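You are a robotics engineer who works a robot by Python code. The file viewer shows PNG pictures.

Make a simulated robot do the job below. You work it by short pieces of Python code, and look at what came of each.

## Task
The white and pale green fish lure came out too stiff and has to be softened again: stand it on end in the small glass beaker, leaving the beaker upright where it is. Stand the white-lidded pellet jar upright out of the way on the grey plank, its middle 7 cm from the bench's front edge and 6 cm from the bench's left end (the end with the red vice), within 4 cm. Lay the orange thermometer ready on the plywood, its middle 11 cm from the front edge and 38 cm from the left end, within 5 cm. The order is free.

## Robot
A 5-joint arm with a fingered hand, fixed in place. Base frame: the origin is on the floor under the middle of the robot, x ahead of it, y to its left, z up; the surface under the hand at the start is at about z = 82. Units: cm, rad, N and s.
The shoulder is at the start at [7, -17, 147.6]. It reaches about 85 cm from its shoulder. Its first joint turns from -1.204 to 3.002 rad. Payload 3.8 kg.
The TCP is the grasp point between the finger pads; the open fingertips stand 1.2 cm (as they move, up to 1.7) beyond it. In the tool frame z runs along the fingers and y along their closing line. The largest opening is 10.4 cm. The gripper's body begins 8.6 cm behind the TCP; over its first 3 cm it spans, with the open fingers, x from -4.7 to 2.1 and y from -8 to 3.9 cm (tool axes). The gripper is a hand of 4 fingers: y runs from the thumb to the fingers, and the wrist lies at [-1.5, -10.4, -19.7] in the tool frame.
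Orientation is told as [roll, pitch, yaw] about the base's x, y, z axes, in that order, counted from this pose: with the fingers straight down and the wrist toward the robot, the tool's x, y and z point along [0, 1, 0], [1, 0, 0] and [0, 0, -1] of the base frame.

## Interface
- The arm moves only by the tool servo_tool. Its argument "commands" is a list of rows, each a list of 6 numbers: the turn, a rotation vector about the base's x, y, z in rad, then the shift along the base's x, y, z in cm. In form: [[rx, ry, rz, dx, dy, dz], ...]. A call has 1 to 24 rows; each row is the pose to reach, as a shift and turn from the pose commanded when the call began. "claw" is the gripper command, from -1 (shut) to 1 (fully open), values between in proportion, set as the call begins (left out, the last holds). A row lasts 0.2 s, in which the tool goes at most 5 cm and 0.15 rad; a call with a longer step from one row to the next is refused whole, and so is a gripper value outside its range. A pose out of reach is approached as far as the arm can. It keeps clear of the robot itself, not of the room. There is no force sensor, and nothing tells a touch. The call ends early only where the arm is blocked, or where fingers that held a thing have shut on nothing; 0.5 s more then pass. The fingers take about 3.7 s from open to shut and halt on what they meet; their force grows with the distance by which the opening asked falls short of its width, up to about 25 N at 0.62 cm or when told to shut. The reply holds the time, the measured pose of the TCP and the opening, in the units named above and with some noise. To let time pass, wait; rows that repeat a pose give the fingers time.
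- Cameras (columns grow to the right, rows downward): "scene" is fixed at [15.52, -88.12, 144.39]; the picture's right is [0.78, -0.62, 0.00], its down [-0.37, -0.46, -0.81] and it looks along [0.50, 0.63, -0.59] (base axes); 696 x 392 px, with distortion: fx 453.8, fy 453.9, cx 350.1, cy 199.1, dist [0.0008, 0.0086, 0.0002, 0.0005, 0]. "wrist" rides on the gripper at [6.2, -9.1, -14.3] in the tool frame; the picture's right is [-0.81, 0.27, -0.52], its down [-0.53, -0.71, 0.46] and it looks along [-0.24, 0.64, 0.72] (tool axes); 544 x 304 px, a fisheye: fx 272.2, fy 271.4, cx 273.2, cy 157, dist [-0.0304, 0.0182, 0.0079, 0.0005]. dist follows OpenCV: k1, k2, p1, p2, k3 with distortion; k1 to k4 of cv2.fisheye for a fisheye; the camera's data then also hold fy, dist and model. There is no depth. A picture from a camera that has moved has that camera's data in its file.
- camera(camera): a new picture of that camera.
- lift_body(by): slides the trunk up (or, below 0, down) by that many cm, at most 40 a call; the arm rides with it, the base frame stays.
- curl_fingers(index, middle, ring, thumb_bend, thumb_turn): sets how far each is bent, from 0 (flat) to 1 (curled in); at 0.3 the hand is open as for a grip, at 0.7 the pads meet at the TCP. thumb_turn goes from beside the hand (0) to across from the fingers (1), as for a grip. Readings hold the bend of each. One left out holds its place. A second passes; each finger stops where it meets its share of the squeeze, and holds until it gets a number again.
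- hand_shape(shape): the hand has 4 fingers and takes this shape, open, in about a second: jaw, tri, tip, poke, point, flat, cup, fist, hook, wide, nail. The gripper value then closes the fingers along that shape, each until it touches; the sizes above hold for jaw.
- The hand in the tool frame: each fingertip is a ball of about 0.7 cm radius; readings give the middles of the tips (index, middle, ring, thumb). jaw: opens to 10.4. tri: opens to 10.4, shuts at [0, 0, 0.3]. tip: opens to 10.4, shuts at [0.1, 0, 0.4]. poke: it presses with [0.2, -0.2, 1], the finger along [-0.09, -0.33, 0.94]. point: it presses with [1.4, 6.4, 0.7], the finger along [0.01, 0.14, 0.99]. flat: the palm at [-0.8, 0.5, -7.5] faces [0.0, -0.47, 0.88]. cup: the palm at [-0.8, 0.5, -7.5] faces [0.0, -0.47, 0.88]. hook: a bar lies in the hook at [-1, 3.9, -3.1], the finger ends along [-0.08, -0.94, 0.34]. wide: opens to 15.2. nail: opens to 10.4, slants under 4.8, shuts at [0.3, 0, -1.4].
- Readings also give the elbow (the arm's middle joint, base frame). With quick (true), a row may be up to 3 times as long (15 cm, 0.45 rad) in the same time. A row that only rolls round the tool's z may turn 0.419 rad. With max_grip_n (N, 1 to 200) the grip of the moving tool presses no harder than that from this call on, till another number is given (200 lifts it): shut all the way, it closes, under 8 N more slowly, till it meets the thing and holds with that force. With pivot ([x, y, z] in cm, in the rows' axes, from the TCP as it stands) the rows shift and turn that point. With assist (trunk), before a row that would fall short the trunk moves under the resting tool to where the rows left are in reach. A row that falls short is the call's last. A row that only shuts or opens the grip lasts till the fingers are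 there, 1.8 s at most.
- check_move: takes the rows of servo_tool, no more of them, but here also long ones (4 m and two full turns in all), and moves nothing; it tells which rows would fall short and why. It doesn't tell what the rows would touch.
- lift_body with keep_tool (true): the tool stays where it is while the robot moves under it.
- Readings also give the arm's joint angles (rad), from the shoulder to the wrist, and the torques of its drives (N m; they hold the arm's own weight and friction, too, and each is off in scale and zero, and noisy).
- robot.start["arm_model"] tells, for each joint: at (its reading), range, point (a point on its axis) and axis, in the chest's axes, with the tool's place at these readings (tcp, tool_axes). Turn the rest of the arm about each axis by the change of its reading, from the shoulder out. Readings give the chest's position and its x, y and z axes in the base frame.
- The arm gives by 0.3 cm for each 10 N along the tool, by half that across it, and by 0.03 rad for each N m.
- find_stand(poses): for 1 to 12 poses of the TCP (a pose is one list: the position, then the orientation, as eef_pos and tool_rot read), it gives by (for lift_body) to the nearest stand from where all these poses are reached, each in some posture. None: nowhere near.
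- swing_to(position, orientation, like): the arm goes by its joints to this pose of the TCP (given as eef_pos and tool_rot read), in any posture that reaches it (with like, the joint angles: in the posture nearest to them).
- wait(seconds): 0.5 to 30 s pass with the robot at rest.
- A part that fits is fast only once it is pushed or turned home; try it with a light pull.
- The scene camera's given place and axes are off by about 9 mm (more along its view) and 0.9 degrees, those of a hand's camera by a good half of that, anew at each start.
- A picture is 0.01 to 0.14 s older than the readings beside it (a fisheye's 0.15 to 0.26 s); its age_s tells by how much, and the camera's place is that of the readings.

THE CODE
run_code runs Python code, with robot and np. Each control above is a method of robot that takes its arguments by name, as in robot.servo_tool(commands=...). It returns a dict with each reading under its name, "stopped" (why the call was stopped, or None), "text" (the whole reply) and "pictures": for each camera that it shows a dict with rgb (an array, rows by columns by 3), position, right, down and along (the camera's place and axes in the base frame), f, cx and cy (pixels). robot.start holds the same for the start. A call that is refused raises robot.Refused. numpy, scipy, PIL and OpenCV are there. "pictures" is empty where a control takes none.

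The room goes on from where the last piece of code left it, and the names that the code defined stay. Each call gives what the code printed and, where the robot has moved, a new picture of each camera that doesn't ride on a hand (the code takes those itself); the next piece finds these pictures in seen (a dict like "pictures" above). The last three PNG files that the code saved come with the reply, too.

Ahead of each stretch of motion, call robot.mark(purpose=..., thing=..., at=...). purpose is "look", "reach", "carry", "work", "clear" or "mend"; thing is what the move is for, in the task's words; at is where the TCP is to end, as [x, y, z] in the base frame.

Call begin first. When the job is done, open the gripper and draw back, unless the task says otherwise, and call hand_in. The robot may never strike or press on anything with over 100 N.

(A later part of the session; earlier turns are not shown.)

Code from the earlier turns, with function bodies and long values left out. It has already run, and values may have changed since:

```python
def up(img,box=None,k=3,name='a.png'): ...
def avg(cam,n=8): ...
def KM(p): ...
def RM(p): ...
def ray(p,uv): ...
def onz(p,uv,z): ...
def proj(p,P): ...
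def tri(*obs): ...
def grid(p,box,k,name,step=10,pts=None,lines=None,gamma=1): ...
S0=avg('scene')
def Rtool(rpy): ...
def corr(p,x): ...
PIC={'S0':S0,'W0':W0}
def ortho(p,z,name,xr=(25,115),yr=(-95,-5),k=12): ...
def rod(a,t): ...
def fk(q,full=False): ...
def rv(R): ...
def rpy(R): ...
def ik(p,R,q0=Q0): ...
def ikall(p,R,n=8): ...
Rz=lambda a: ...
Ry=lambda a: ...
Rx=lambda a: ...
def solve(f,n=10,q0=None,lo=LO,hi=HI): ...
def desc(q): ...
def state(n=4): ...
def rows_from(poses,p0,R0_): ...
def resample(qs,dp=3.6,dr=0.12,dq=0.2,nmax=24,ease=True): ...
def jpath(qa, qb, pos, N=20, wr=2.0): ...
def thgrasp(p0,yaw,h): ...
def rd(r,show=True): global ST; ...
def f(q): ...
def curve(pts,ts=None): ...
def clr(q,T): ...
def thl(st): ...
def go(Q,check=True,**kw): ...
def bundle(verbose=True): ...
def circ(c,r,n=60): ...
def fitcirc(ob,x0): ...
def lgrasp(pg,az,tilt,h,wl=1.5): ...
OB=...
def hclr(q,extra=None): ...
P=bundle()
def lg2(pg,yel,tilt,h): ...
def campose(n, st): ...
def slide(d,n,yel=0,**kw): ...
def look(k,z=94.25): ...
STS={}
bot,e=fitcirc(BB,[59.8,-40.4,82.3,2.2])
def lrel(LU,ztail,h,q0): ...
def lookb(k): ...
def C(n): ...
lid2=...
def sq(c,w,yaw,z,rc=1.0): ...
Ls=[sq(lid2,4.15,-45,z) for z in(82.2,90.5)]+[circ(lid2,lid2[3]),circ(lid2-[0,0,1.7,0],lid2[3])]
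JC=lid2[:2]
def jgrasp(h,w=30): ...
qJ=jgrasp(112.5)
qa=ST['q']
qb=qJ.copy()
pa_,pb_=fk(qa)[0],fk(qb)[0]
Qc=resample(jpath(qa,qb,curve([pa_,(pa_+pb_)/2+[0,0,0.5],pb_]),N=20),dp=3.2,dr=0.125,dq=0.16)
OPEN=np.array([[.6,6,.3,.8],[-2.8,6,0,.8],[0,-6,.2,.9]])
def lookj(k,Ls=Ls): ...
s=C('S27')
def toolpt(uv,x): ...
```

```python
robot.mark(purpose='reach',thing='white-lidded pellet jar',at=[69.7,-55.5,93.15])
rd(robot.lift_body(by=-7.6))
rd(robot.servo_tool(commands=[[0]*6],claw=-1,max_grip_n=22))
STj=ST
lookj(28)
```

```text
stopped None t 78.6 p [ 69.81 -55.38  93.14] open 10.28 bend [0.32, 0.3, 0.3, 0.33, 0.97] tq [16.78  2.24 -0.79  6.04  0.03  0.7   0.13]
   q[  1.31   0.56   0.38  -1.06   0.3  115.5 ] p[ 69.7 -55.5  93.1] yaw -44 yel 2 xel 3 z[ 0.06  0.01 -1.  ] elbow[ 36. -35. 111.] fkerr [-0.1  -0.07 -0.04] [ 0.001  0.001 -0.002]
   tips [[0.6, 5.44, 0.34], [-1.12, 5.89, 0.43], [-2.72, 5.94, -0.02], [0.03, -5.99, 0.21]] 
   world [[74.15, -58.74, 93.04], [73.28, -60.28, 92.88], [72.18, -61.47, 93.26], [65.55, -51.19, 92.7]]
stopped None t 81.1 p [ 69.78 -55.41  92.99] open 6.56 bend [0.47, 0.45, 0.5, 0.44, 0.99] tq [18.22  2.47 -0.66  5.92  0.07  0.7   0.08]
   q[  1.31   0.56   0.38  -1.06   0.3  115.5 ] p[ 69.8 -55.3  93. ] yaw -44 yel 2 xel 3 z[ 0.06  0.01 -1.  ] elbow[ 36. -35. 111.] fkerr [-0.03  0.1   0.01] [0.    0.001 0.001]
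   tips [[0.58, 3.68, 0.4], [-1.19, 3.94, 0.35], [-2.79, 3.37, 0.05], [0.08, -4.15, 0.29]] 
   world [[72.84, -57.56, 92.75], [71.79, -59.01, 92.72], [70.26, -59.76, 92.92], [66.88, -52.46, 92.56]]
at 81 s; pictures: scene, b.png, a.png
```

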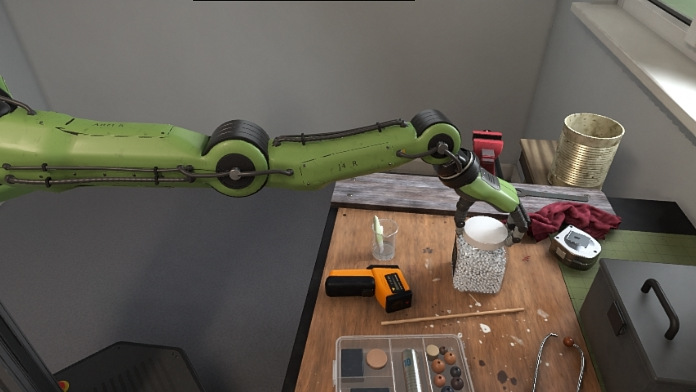

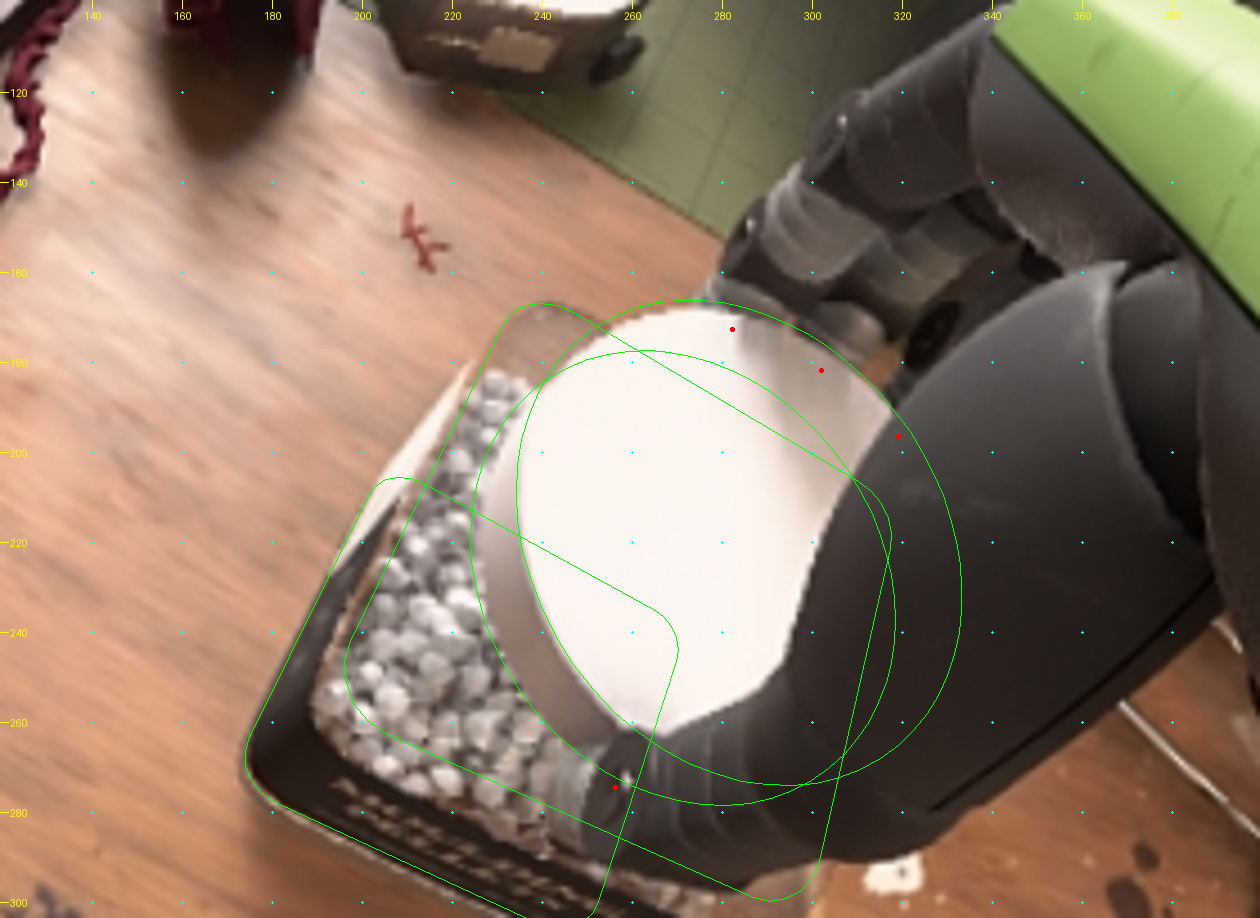

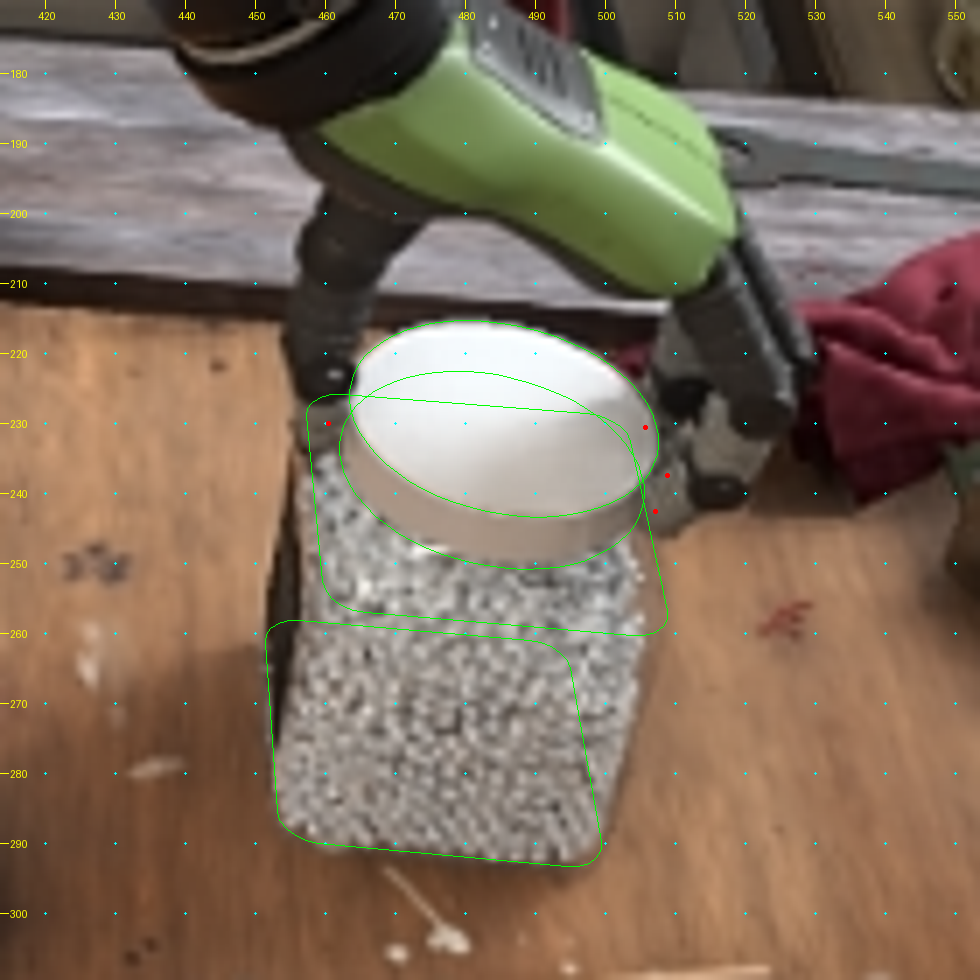

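```python
pj,Rj=fk(STj['q']);pj=(pj+STj['p'])/2
LsT=[(l-pj)@Rj for l in Ls]; cJ=(np.r_[JC,82.09]-pj)@Rj; upJ=Rj.T@[0,0,1]
def jl(): 
    p,R=fk(ST['q']);p=(p+ST['p'])/2;return [p+l@R.T for l in LsT]
S=C('S0');O=P['plankFL'][:2]; f1=onz(S,(282,391),81.8)[:2]; eL=(f1-O)/np.linalg.norm(f1-O); eD=np.array([-eL[1],eL[0]]);TJ=O+6.2*eL+7*eD;print(O,eL,TJ)
robot.mark(purpose='carry',thing='white-lidded pellet jar',at=[float(TJ[0]),float(TJ[1]),94.5])
rd(robot.lift_body(by=4))
lookj(29,jl())
```

```text
[ 69.603 -12.638] [-0.709 -0.705] [ 70.144 -21.973]
stopped None t 82.2 p [ 69.89 -55.36  96.84] open 6.46 bend [0.47, 0.45, 0.5, 0.45, 0.99] tq [20.72  3.09 -0.69  7.71  0.03  0.97  0.13]
   q[  1.3    0.56   0.38  -1.05   0.3  119.54] p[ 69.7 -55.3  96.9] yaw -44 yel 2 xel 3 z[ 0.06  0.01 -1.  ] elbow[ 36. -35. 115.] fkerr [-0.16  0.04  0.03] [-0.002 -0.002 -0.   ]
   tips [[0.58, 3.68, 0.4], [-1.08, 3.87, 0.39], [-2.79, 3.37, 0.05], [0.08, -4.15, 0.29]] 
   world [[72.95, -57.51, 96.58], [71.93, -58.83, 96.52], [70.37, -59.71, 96.76], [66.99, -52.41, 96.43]]
at 82 s; pictures: scene, b.png, a.png
```

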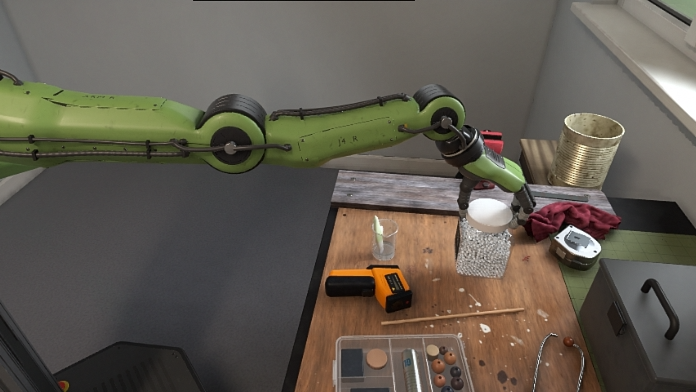

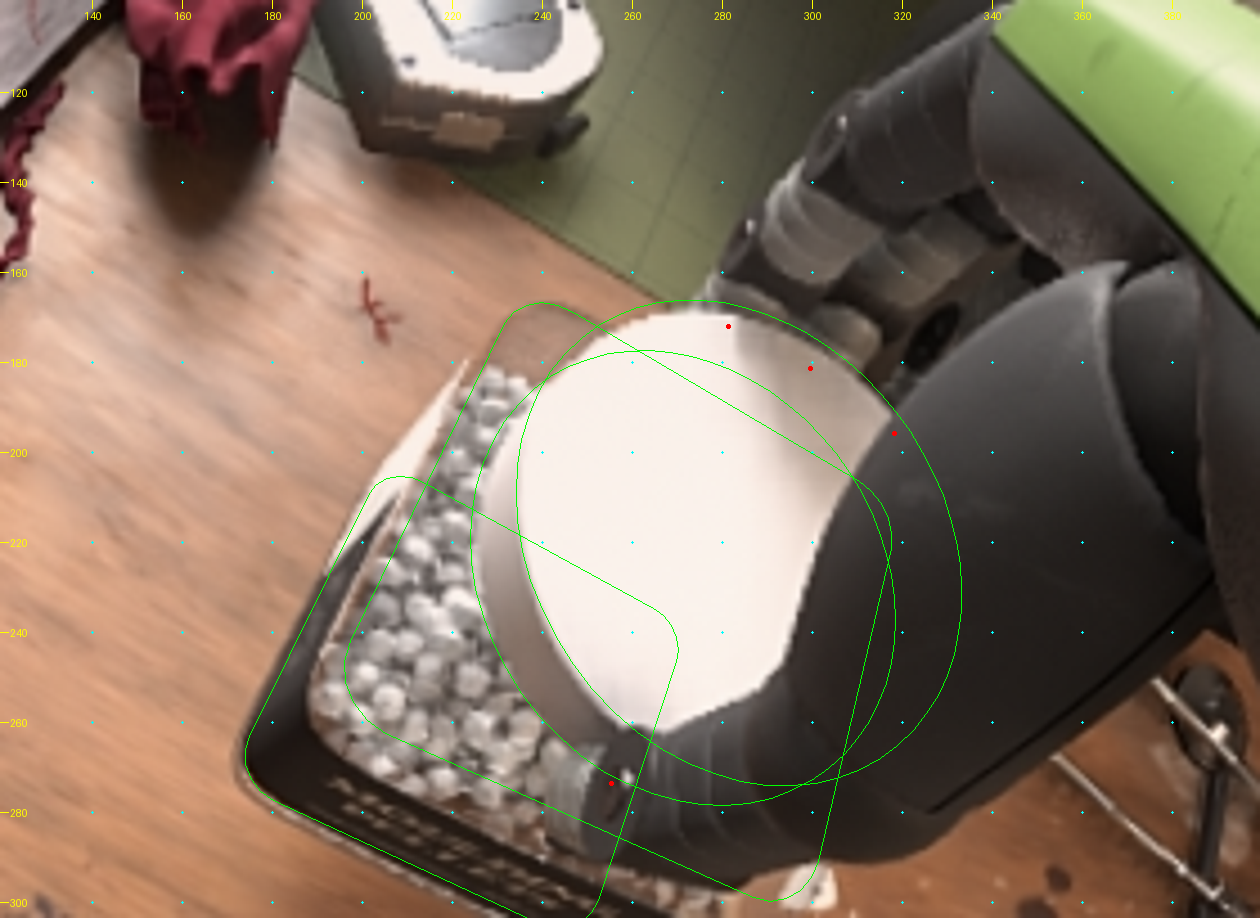

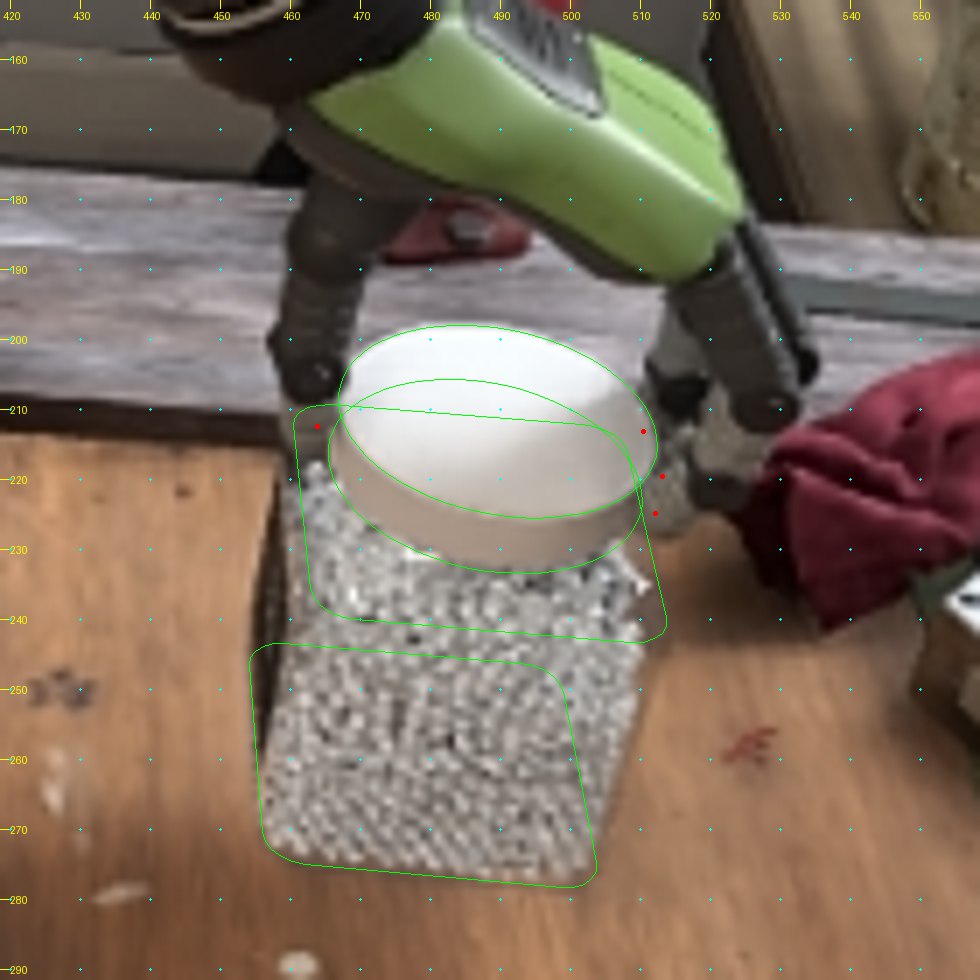

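```python
qa=ST['q'];p,R=fk(qa);b0=p+R@cJ;print(b0)
bE=np.r_[TJ,83.53]
pos=curve([b0,[71.7,-47,86.1],[72.5,-39,86.1],[71.3,-28,86.0],np.r_[TJ,85.2],bE],[0,9,17,28,37,44])
Q=[qa]
for s_ in np.linspace(0,1,45)[1:]:
    def f(q):
        p,R=fk(q); return np.r_[10*(p+R@cJ-pos(s_)),57*(R@upJ-[0,0,1]),10*(q[5]-qa[5])]
    e,q=solve(f,1,Q[-1])[0];Q.append(q);assert e<0.5,e
Q=np.array(Q);w=np.array([.2,.5,.8]+[1]*14+[.8,.6,.45,.3,.15]);t=np.cumsum(w)/w.sum()*44
Qc=np.array([[np.interp(x,np.arange(45),Q[:,j]) for j in range(6)] for x in t])
ok=True
for q in Qc:
    p,R=fk(q);B=p+LsT[0]@R.T;d=np.linalg.norm(B[:,:2]-[59.8,-40.35],axis=1).min()-2.5;ok&=d>3
    print(desc(q)[:100],(p+R@cJ).round(1),'jar-beaker %.1f'%d,hclr(q)[:16])
if ok: go(Qc);lookj(30,jl())
```

```text
[ 69.384 -55.608  85.97 ]
q[  1.29   0.55   0.41  -1.07   0.31 119.54] p[ 69.9 -54.9  96.9] yaw -44 yel 2 xel 3 z[ 0.06  0.01  [ 69.6 -55.2  86. ] jar-beaker 10.7 beaker 11.6(1) j
q[  1.26   0.53   0.47  -1.11   0.33 119.54] p[ 70.3 -53.7  96.9] yaw -44 yel 2 xel 3 z[ 0.06  0.01  [ 70. -54.  86.] jar-beaker 10.2 beaker 10.9(1) j
q[  1.22   0.51   0.56  -1.16   0.34 119.54] p[ 70.9 -51.8  97. ] yaw -43 yel 2 xel 3 z[ 0.06  0.01  [ 70.5 -52.1  86. ] jar-beaker 9.4 beaker 10.0(1) j
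q[  1.18   0.48   0.64  -1.2    0.36 119.54] p[ 71.5 -49.4  97. ] yaw -42 yel 2 xel 3 z[ 0.06  0.01  [ 71.2 -49.7  86.1] jar-beaker 8.3 beaker 9.0(1) ja
q[  1.15   0.45   0.73  -1.25   0.36 119.54] p[ 72. -47.  97.] yaw -40 yel 2 xel 3 z[ 0.06  0.01 -1. [ 71.6 -47.3  86.1] jar-beaker 6.9 beaker 8.3(1) ja
q[  1.12   0.42   0.8   -1.29   0.36 119.54] p[ 72.3 -44.6  97. ] yaw -38 yel 2 xel 3 z[ 0.06  0.02  [ 72.  -44.9  86.1] jar-beaker 5.8 beaker 7.8(1) ja
q[  1.09   0.39   0.87  -1.33   0.36 119.54] p[ 72.6 -42.1  97. ] yaw -36 yel 2 xel 3 z[ 0.06  0.02  [ 72.3 -42.4  86.1] jar-beaker 5.0 beaker 7.8(1) ja
q[  1.06   0.36   0.94  -1.36   0.35 119.54] p[ 72.8 -39.6  97. ] yaw -34 yel 2 xel 3 z[ 0.05  0.02  [ 72.5 -39.9  86.1] jar-beaker 4.8 beaker 8.2(1) ja
q[  1.03   0.32   1.    -1.4    0.34 119.54] p[ 72.7 -37.1  97. ] yaw -31 yel 2 xel 3 z[ 0.05  0.02  [ 72.5 -37.4  86.1] jar-beaker 5.1 beaker 8.8(1) ja
q[  1.     0.29   1.08  -1.44   0.32 119.54] p[ 72.5 -34.4  97. ] yaw -29 yel 2 xel 3 z[ 0.05  0.03  [ 72.2 -34.8  86.1] jar-beaker 5.7 beaker 9.8(1) ja
q[  0.98   0.26   1.15  -1.47   0.3  119.54] p[ 72.2 -31.8  97. ] yaw -26 yel 2 xel 3 z[ 0.05  0.03  [ 71.9 -32.2  86.1] jar-beaker 6.9 beaker 11.0(1) j
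q[  0.95   0.22   1.21  -1.5    0.28 119.54] p[ 71.8 -29.4  96.9] yaw -23 yel 2 xel 3 z[ 0.05  0.03  [ 71.6 -29.8  86. ] jar-beaker 8.3 beaker 12.4(1) j
q[  0.93   0.19   1.25  -1.52   0.26 119.54] p[ 71.4 -27.2  96.9] yaw -20 yel 2 xel 3 z[ 0.05  0.03  [ 71.2 -27.6  86. ] jar-beaker 9.7 beaker 13.7(1) j
q[  0.91   0.16   1.3   -1.54   0.23 119.54] p[ 71.  -25.1  96.8] yaw -18 yel 2 xel 3 z[ 0.05  0.03  [ 70.9 -25.5  85.9] jar-beaker 11.2 beaker 15.1(5) j
q[  0.89   0.13   1.33  -1.55   0.2  119.54] p[ 70.6 -23.   96.5] yaw -15 yel 2 xel 3 z[ 0.04  0.04  [ 70.5 -23.4  85.6] jar-beaker 12.7 beaker 16.2(5) j
q[  0.88   0.11   1.35  -1.56   0.18 119.54] p[ 70.3 -21.7  96.3] yaw -13 yel 2 xel 3 z[ 0.04  0.04  [ 70.2 -22.2  85.3] jar-beaker 13.7 beaker 16.9(5) j
q[  0.87   0.1    1.36  -1.55   0.18 119.54] p[ 70.3 -21.6  95.9] yaw -13 yel 2 xel 3 z[ 0.04  0.04  [ 70.1 -22.   85. ] jar-beaker 13.9 beaker 16.9(5) j
q[  0.87   0.1    1.35  -1.54   0.18 119.54] p[ 70.3 -21.6  95.5] yaw -13 yel 2 xel 3 z[ 0.04  0.04  [ 70.1 -22.   84.6] jar-beaker 13.9 beaker 16.7(5) j
q[  0.86   0.1    1.35  -1.54   0.18 119.54] p[ 70.3 -21.6  95.1] yaw -13 yel 2 xel 3 z[ 0.04  0.04  [ 70.1 -22.   84.2] jar-beaker 13.9 beaker 16.5(5) j
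q[  0.85   0.1    1.35  -1.53   0.18 119.54] p[ 70.3 -21.6  94.8] yaw -13 yel 2 xel 3 z[ 0.04  0.04  [ 70.1 -22.   83.9] jar-beaker 13.9 beaker 16.4(5) j
q[  0.85   0.1    1.35  -1.52   0.18 119.54] p[ 70.3 -21.6  94.5] yaw -13 yel 2 xel 3 z[ 0.04  0.04  [ 70.1 -22.   83.6] jar-beaker 13.9 beaker 16.3(5) j
q[  0.85   0.1    1.35  -1.52   0.18 119.54] p[ 70.3 -21.6  94.4] yaw -13 yel 2 xel 3 z[ 0.04  0.04  [ 70.1 -22.   83.5] jar-beaker 13.9 beaker 16.3(5) j
stopped None t 87.4 p [ 70.33 -21.52  94.71] open 6.44 bend [0.47, 0.45, 0.5, 0.45, 1.0] tq [19.06  0.78 -0.52  6.44  0.04  0.88  0.12]
   q[  0.85   0.1    1.35  -1.52   0.18 119.65] p[ 70.3 -21.6  94.8] yaw -13 yel 2 xel 3 z[ 0.05  0.04 -1.  ] elbow[ 34. -21. 100.] fkerr [-0.03 -0.07  0.1 ] [-0.002 -0.     0.002]
   tips [[0.58, 3.68, 0.4], [-1.08, 3.87, 0.39], [-2.79, 3.37, 0.05], [0.03, -4.19, 0.27]] 
   world [[74.06, -21.76, 94.47], [73.88, -23.42, 94.41], [72.99, -24.99, 94.64], [66.27, -20.54, 94.29]]
  aim q[  0.85   0.1    1.35  -1.52   0.18 119.54] p[ 70.3 -21.6  94.4] yaw -13 yel 2 xel 3 z[ 0.04  0.04 -1.  ] elbow[ 34. -21.  99.]
at 87 s; pictures: scene, b.png, a.png
```

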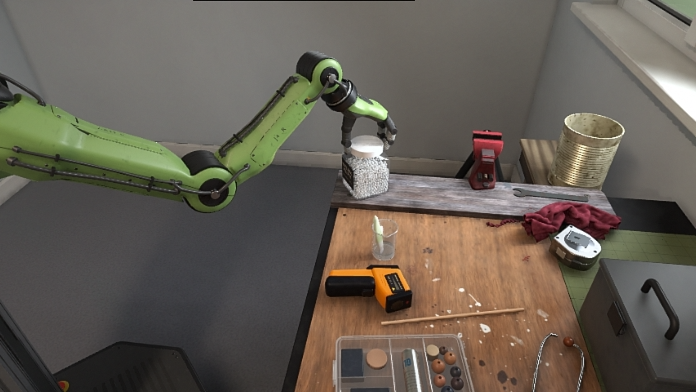

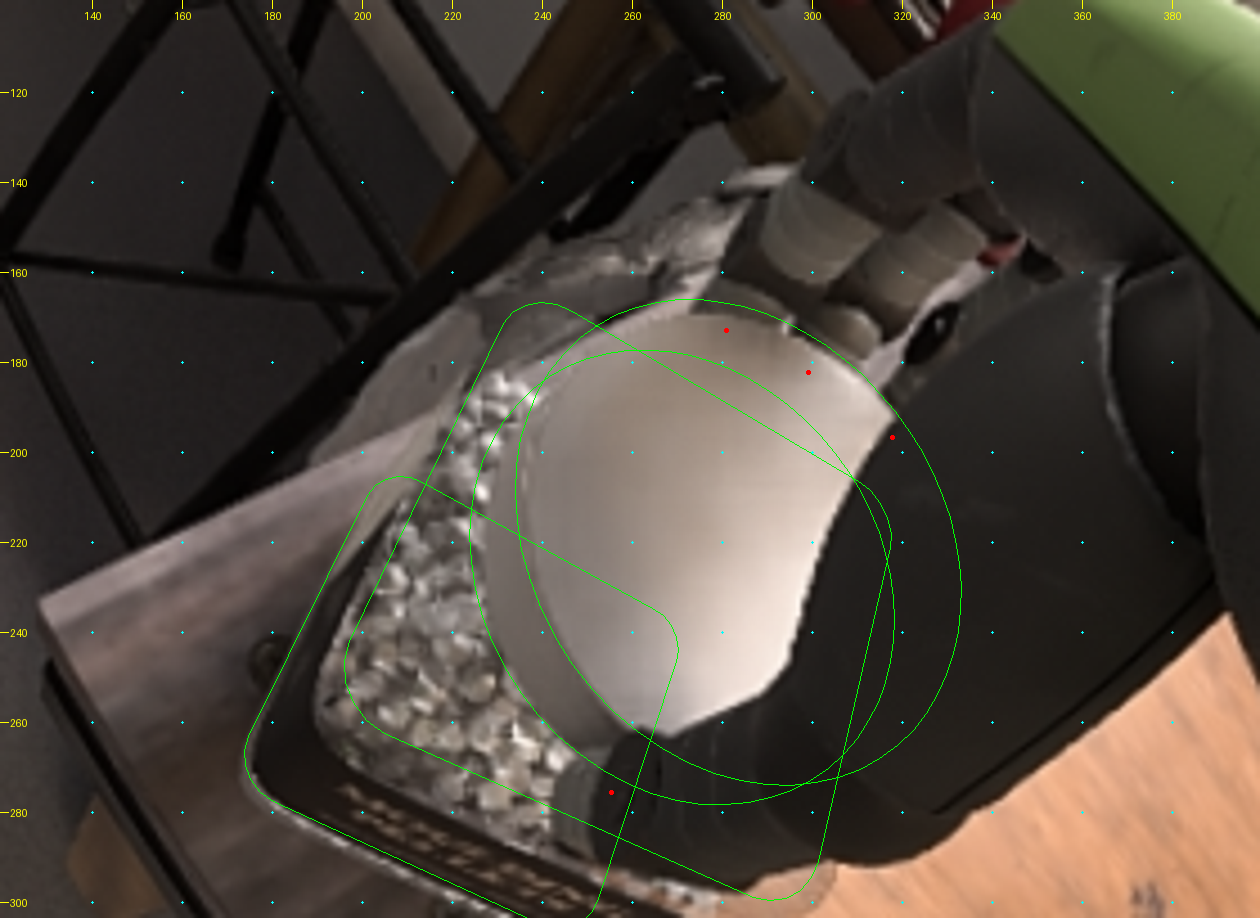

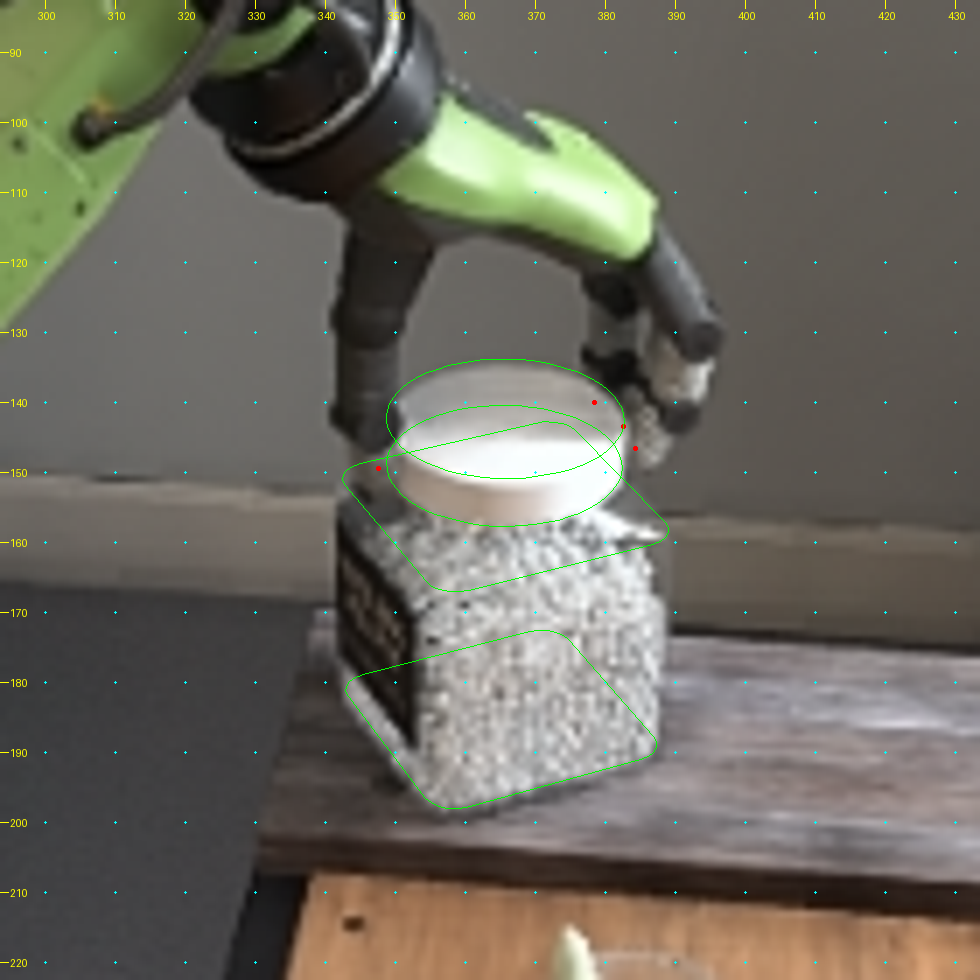

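```python
rd(robot.servo_tool(commands=[[0,0,0,0,0,-0.2]]))
robot.mark(purpose='clear',thing='white-lidded pellet jar',at=[70.3,-21.6,108.5])
rd(robot.servo_tool(commands=[[0]*6],claw=0.9))
if ST['open']>9: rd(robot.lift_body(by=14))
PIC['W31']=avg('wrist');PIC['S31']=avg('scene',12);STS[31]=ST;c31=campose('W31',ST)
TJ0=O+6*eL+7*eD;TT=O+38*eL+11*eD
grid(C('S31'),(300,120,460,330),5,'a.png',pts=[np.r_[TJ0,95.25],np.r_[TT,85.9]],lines=[circ(bot,bot[3])])
grid(c31,(0,0,544,304),2.5,'b.png',step=20,pts=[np.r_[TJ0,95.25]])
d=np.abs(PIC['S31']['rgb'].astype(int)-S0['rgb']).clip(0,85).astype(np.uint8)*3;up(d,None,2,'c.png')
```

```text
stopped None t 87.7 p [ 70.36 -21.53  94.68] open 6.35 bend [0.47, 0.45, 0.5, 0.46, 0.99] tq [18.5   0.48 -0.55  5.57 -0.03  0.81  0.11]
   q[  0.85   0.1    1.35  -1.52   0.18 119.65] p[ 70.3 -21.6  94.7] yaw -13 yel 2 xel 3 z[ 0.05  0.04 -1.  ] elbow[ 34. -21. 100.] fkerr [-0.02 -0.07  0.02] [-0.001  0.001  0.001]
   tips [[0.58, 3.68, 0.4], [-1.08, 3.87, 0.39], [-2.79, 3.37, 0.05], [0.03, -4.19, 0.27]] 
   world [[74.09, -21.77, 94.44], [73.91, -23.43, 94.38], [73.02, -25.0, 94.61], [66.3, -20.55, 94.26]]
stopped None t 89.2 p [ 70.35 -21.49  94.45] open 9.64 bend [0.34, 0.32, 0.32, 0.34, 0.98] tq [17.38  1.12 -0.39  5.28  0.08  0.65  0.11]
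   q[  0.85   0.1    1.35  -1.52   0.18 119.62] p[ 70.3 -21.6  94.5] yaw -13 yel 2 xel 3 z[ 0.04  0.04 -1.  ] elbow[ 34. -21. 100.] fkerr [-0.03 -0.11  0.08] [0.    0.001 0.002]
   tips [[0.55, 5.26, 0.49], [-1.17, 5.64, 0.42], [-2.89, 5.67, 0.01], [-0.04, -5.68, 0.25]] 
   world [[75.62, -22.11, 94.18], [75.6, -23.88, 94.18], [75.23, -25.57, 94.51], [64.82, -20.25, 93.99]]
stopped None t 91.5 p [ 70.43 -21.6  108.4 ] open 9.64 bend [0.32, 0.32, 0.32, 0.34, 0.98] tq [17.53  1.23 -0.97  5.72  0.01  0.55  0.09]
   q[  0.85   0.1    1.35  -1.52   0.18 133.54] p[ 70.2 -21.6 108.3] yaw -13 yel 2 xel 3 z[ 0.04  0.04 -1.  ] elbow[ 34. -21. 113.] fkerr [-0.19  0.   -0.1 ] [-0.002 -0.    -0.002]
   tips [[0.62, 5.57, 0.41], [-1.17, 5.64, 0.42], [-2.89, 5.67, 0.01], [-0.04, -5.68, 0.25]] 
   world [[76.01, -22.2, 108.2], [75.69, -23.96, 108.11], [75.33, -25.66, 108.44], [64.89, -20.38, 107.96]]
at 92 s; pictures: scene, a.png, b.png, c.png
```

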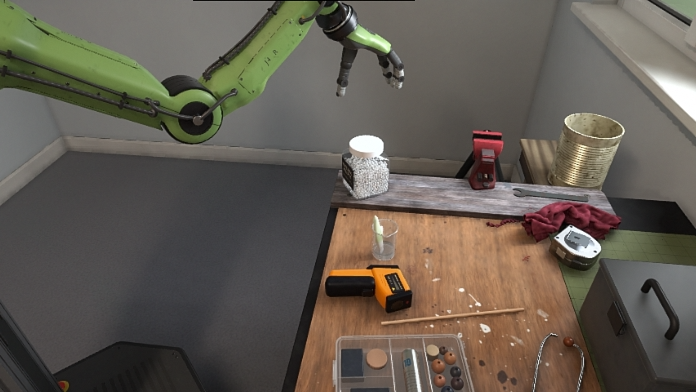

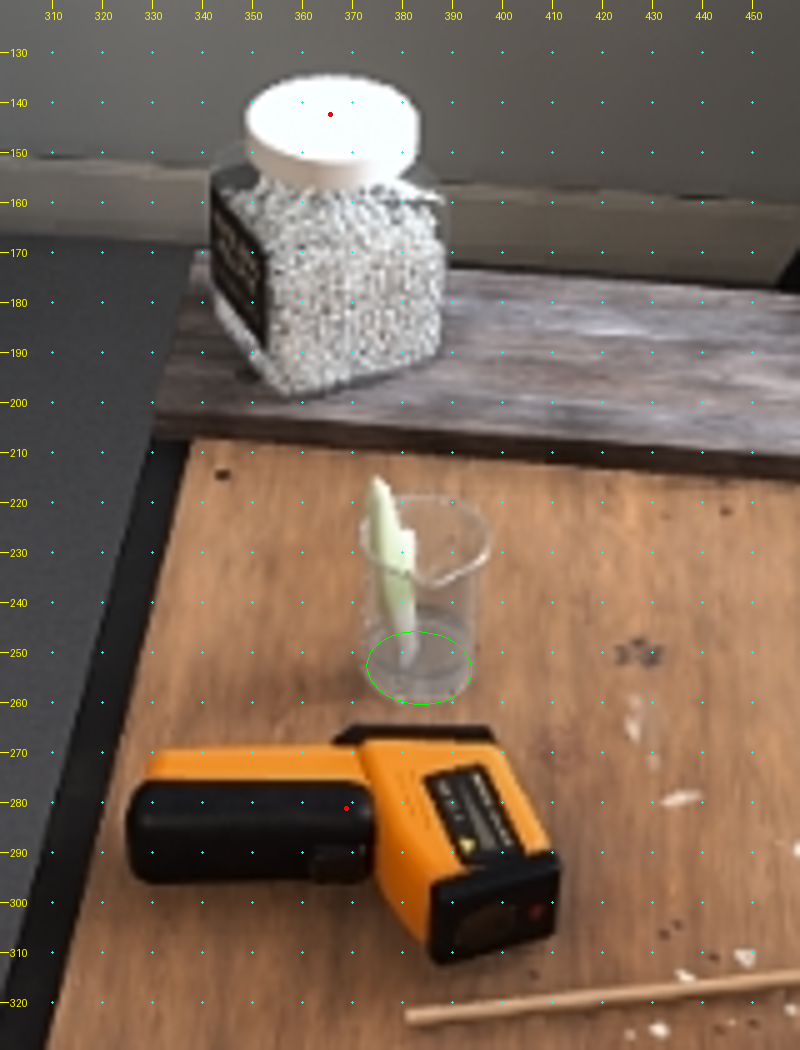

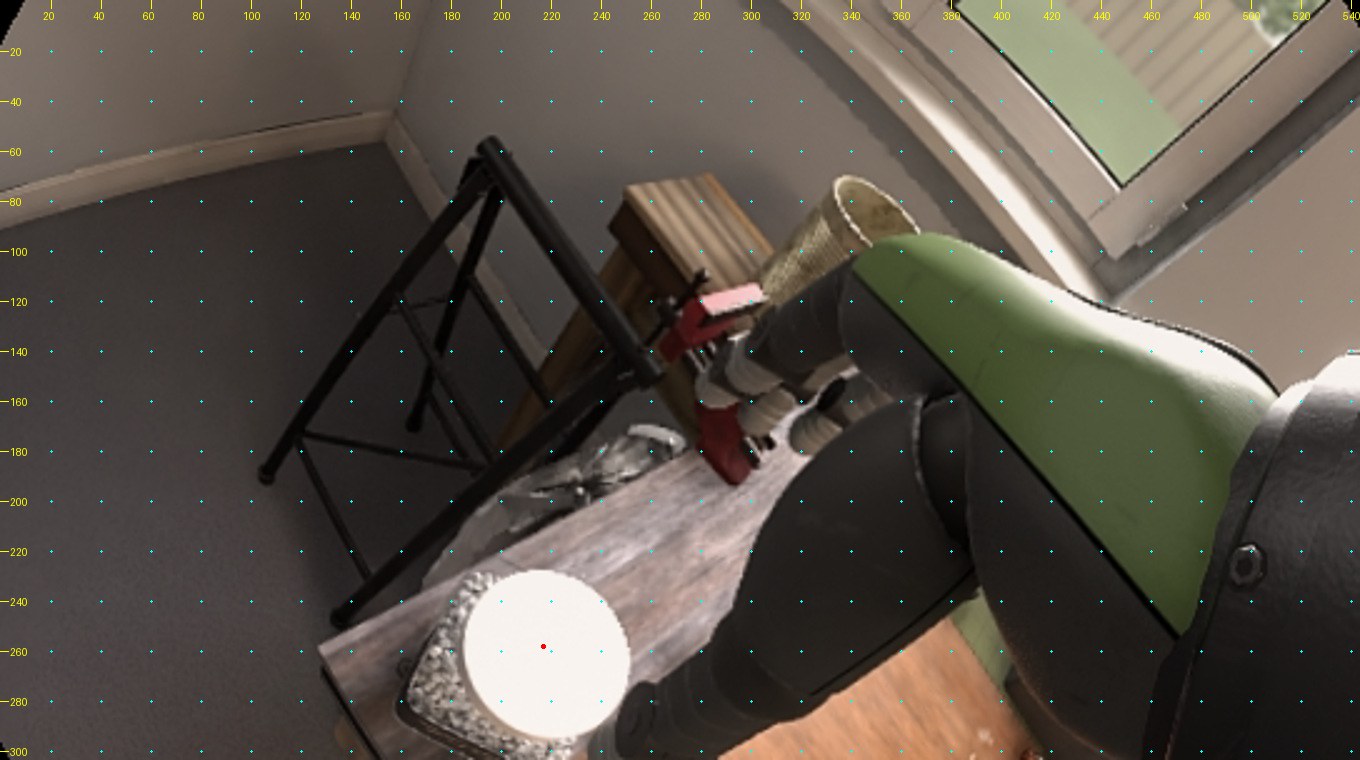

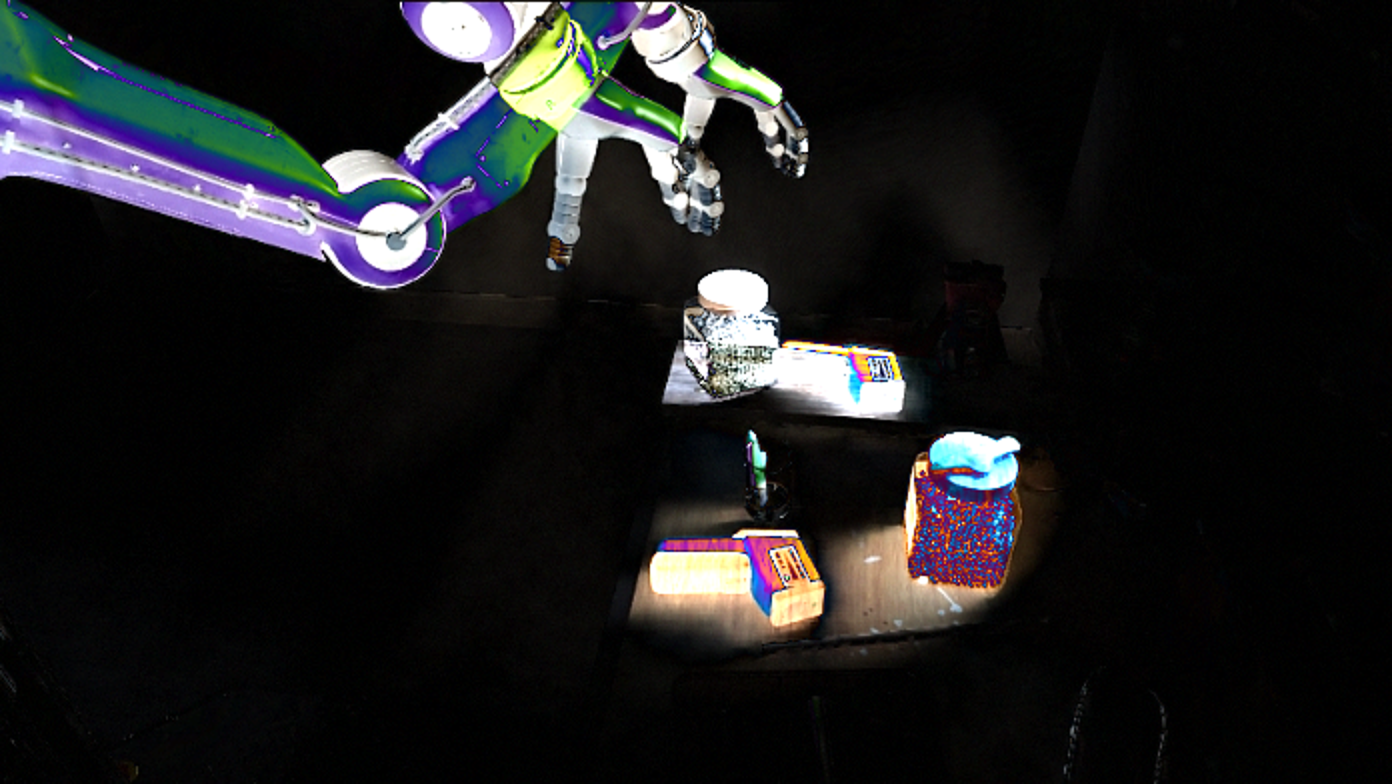

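Request:
hand_in()

```text
Handed in.
```

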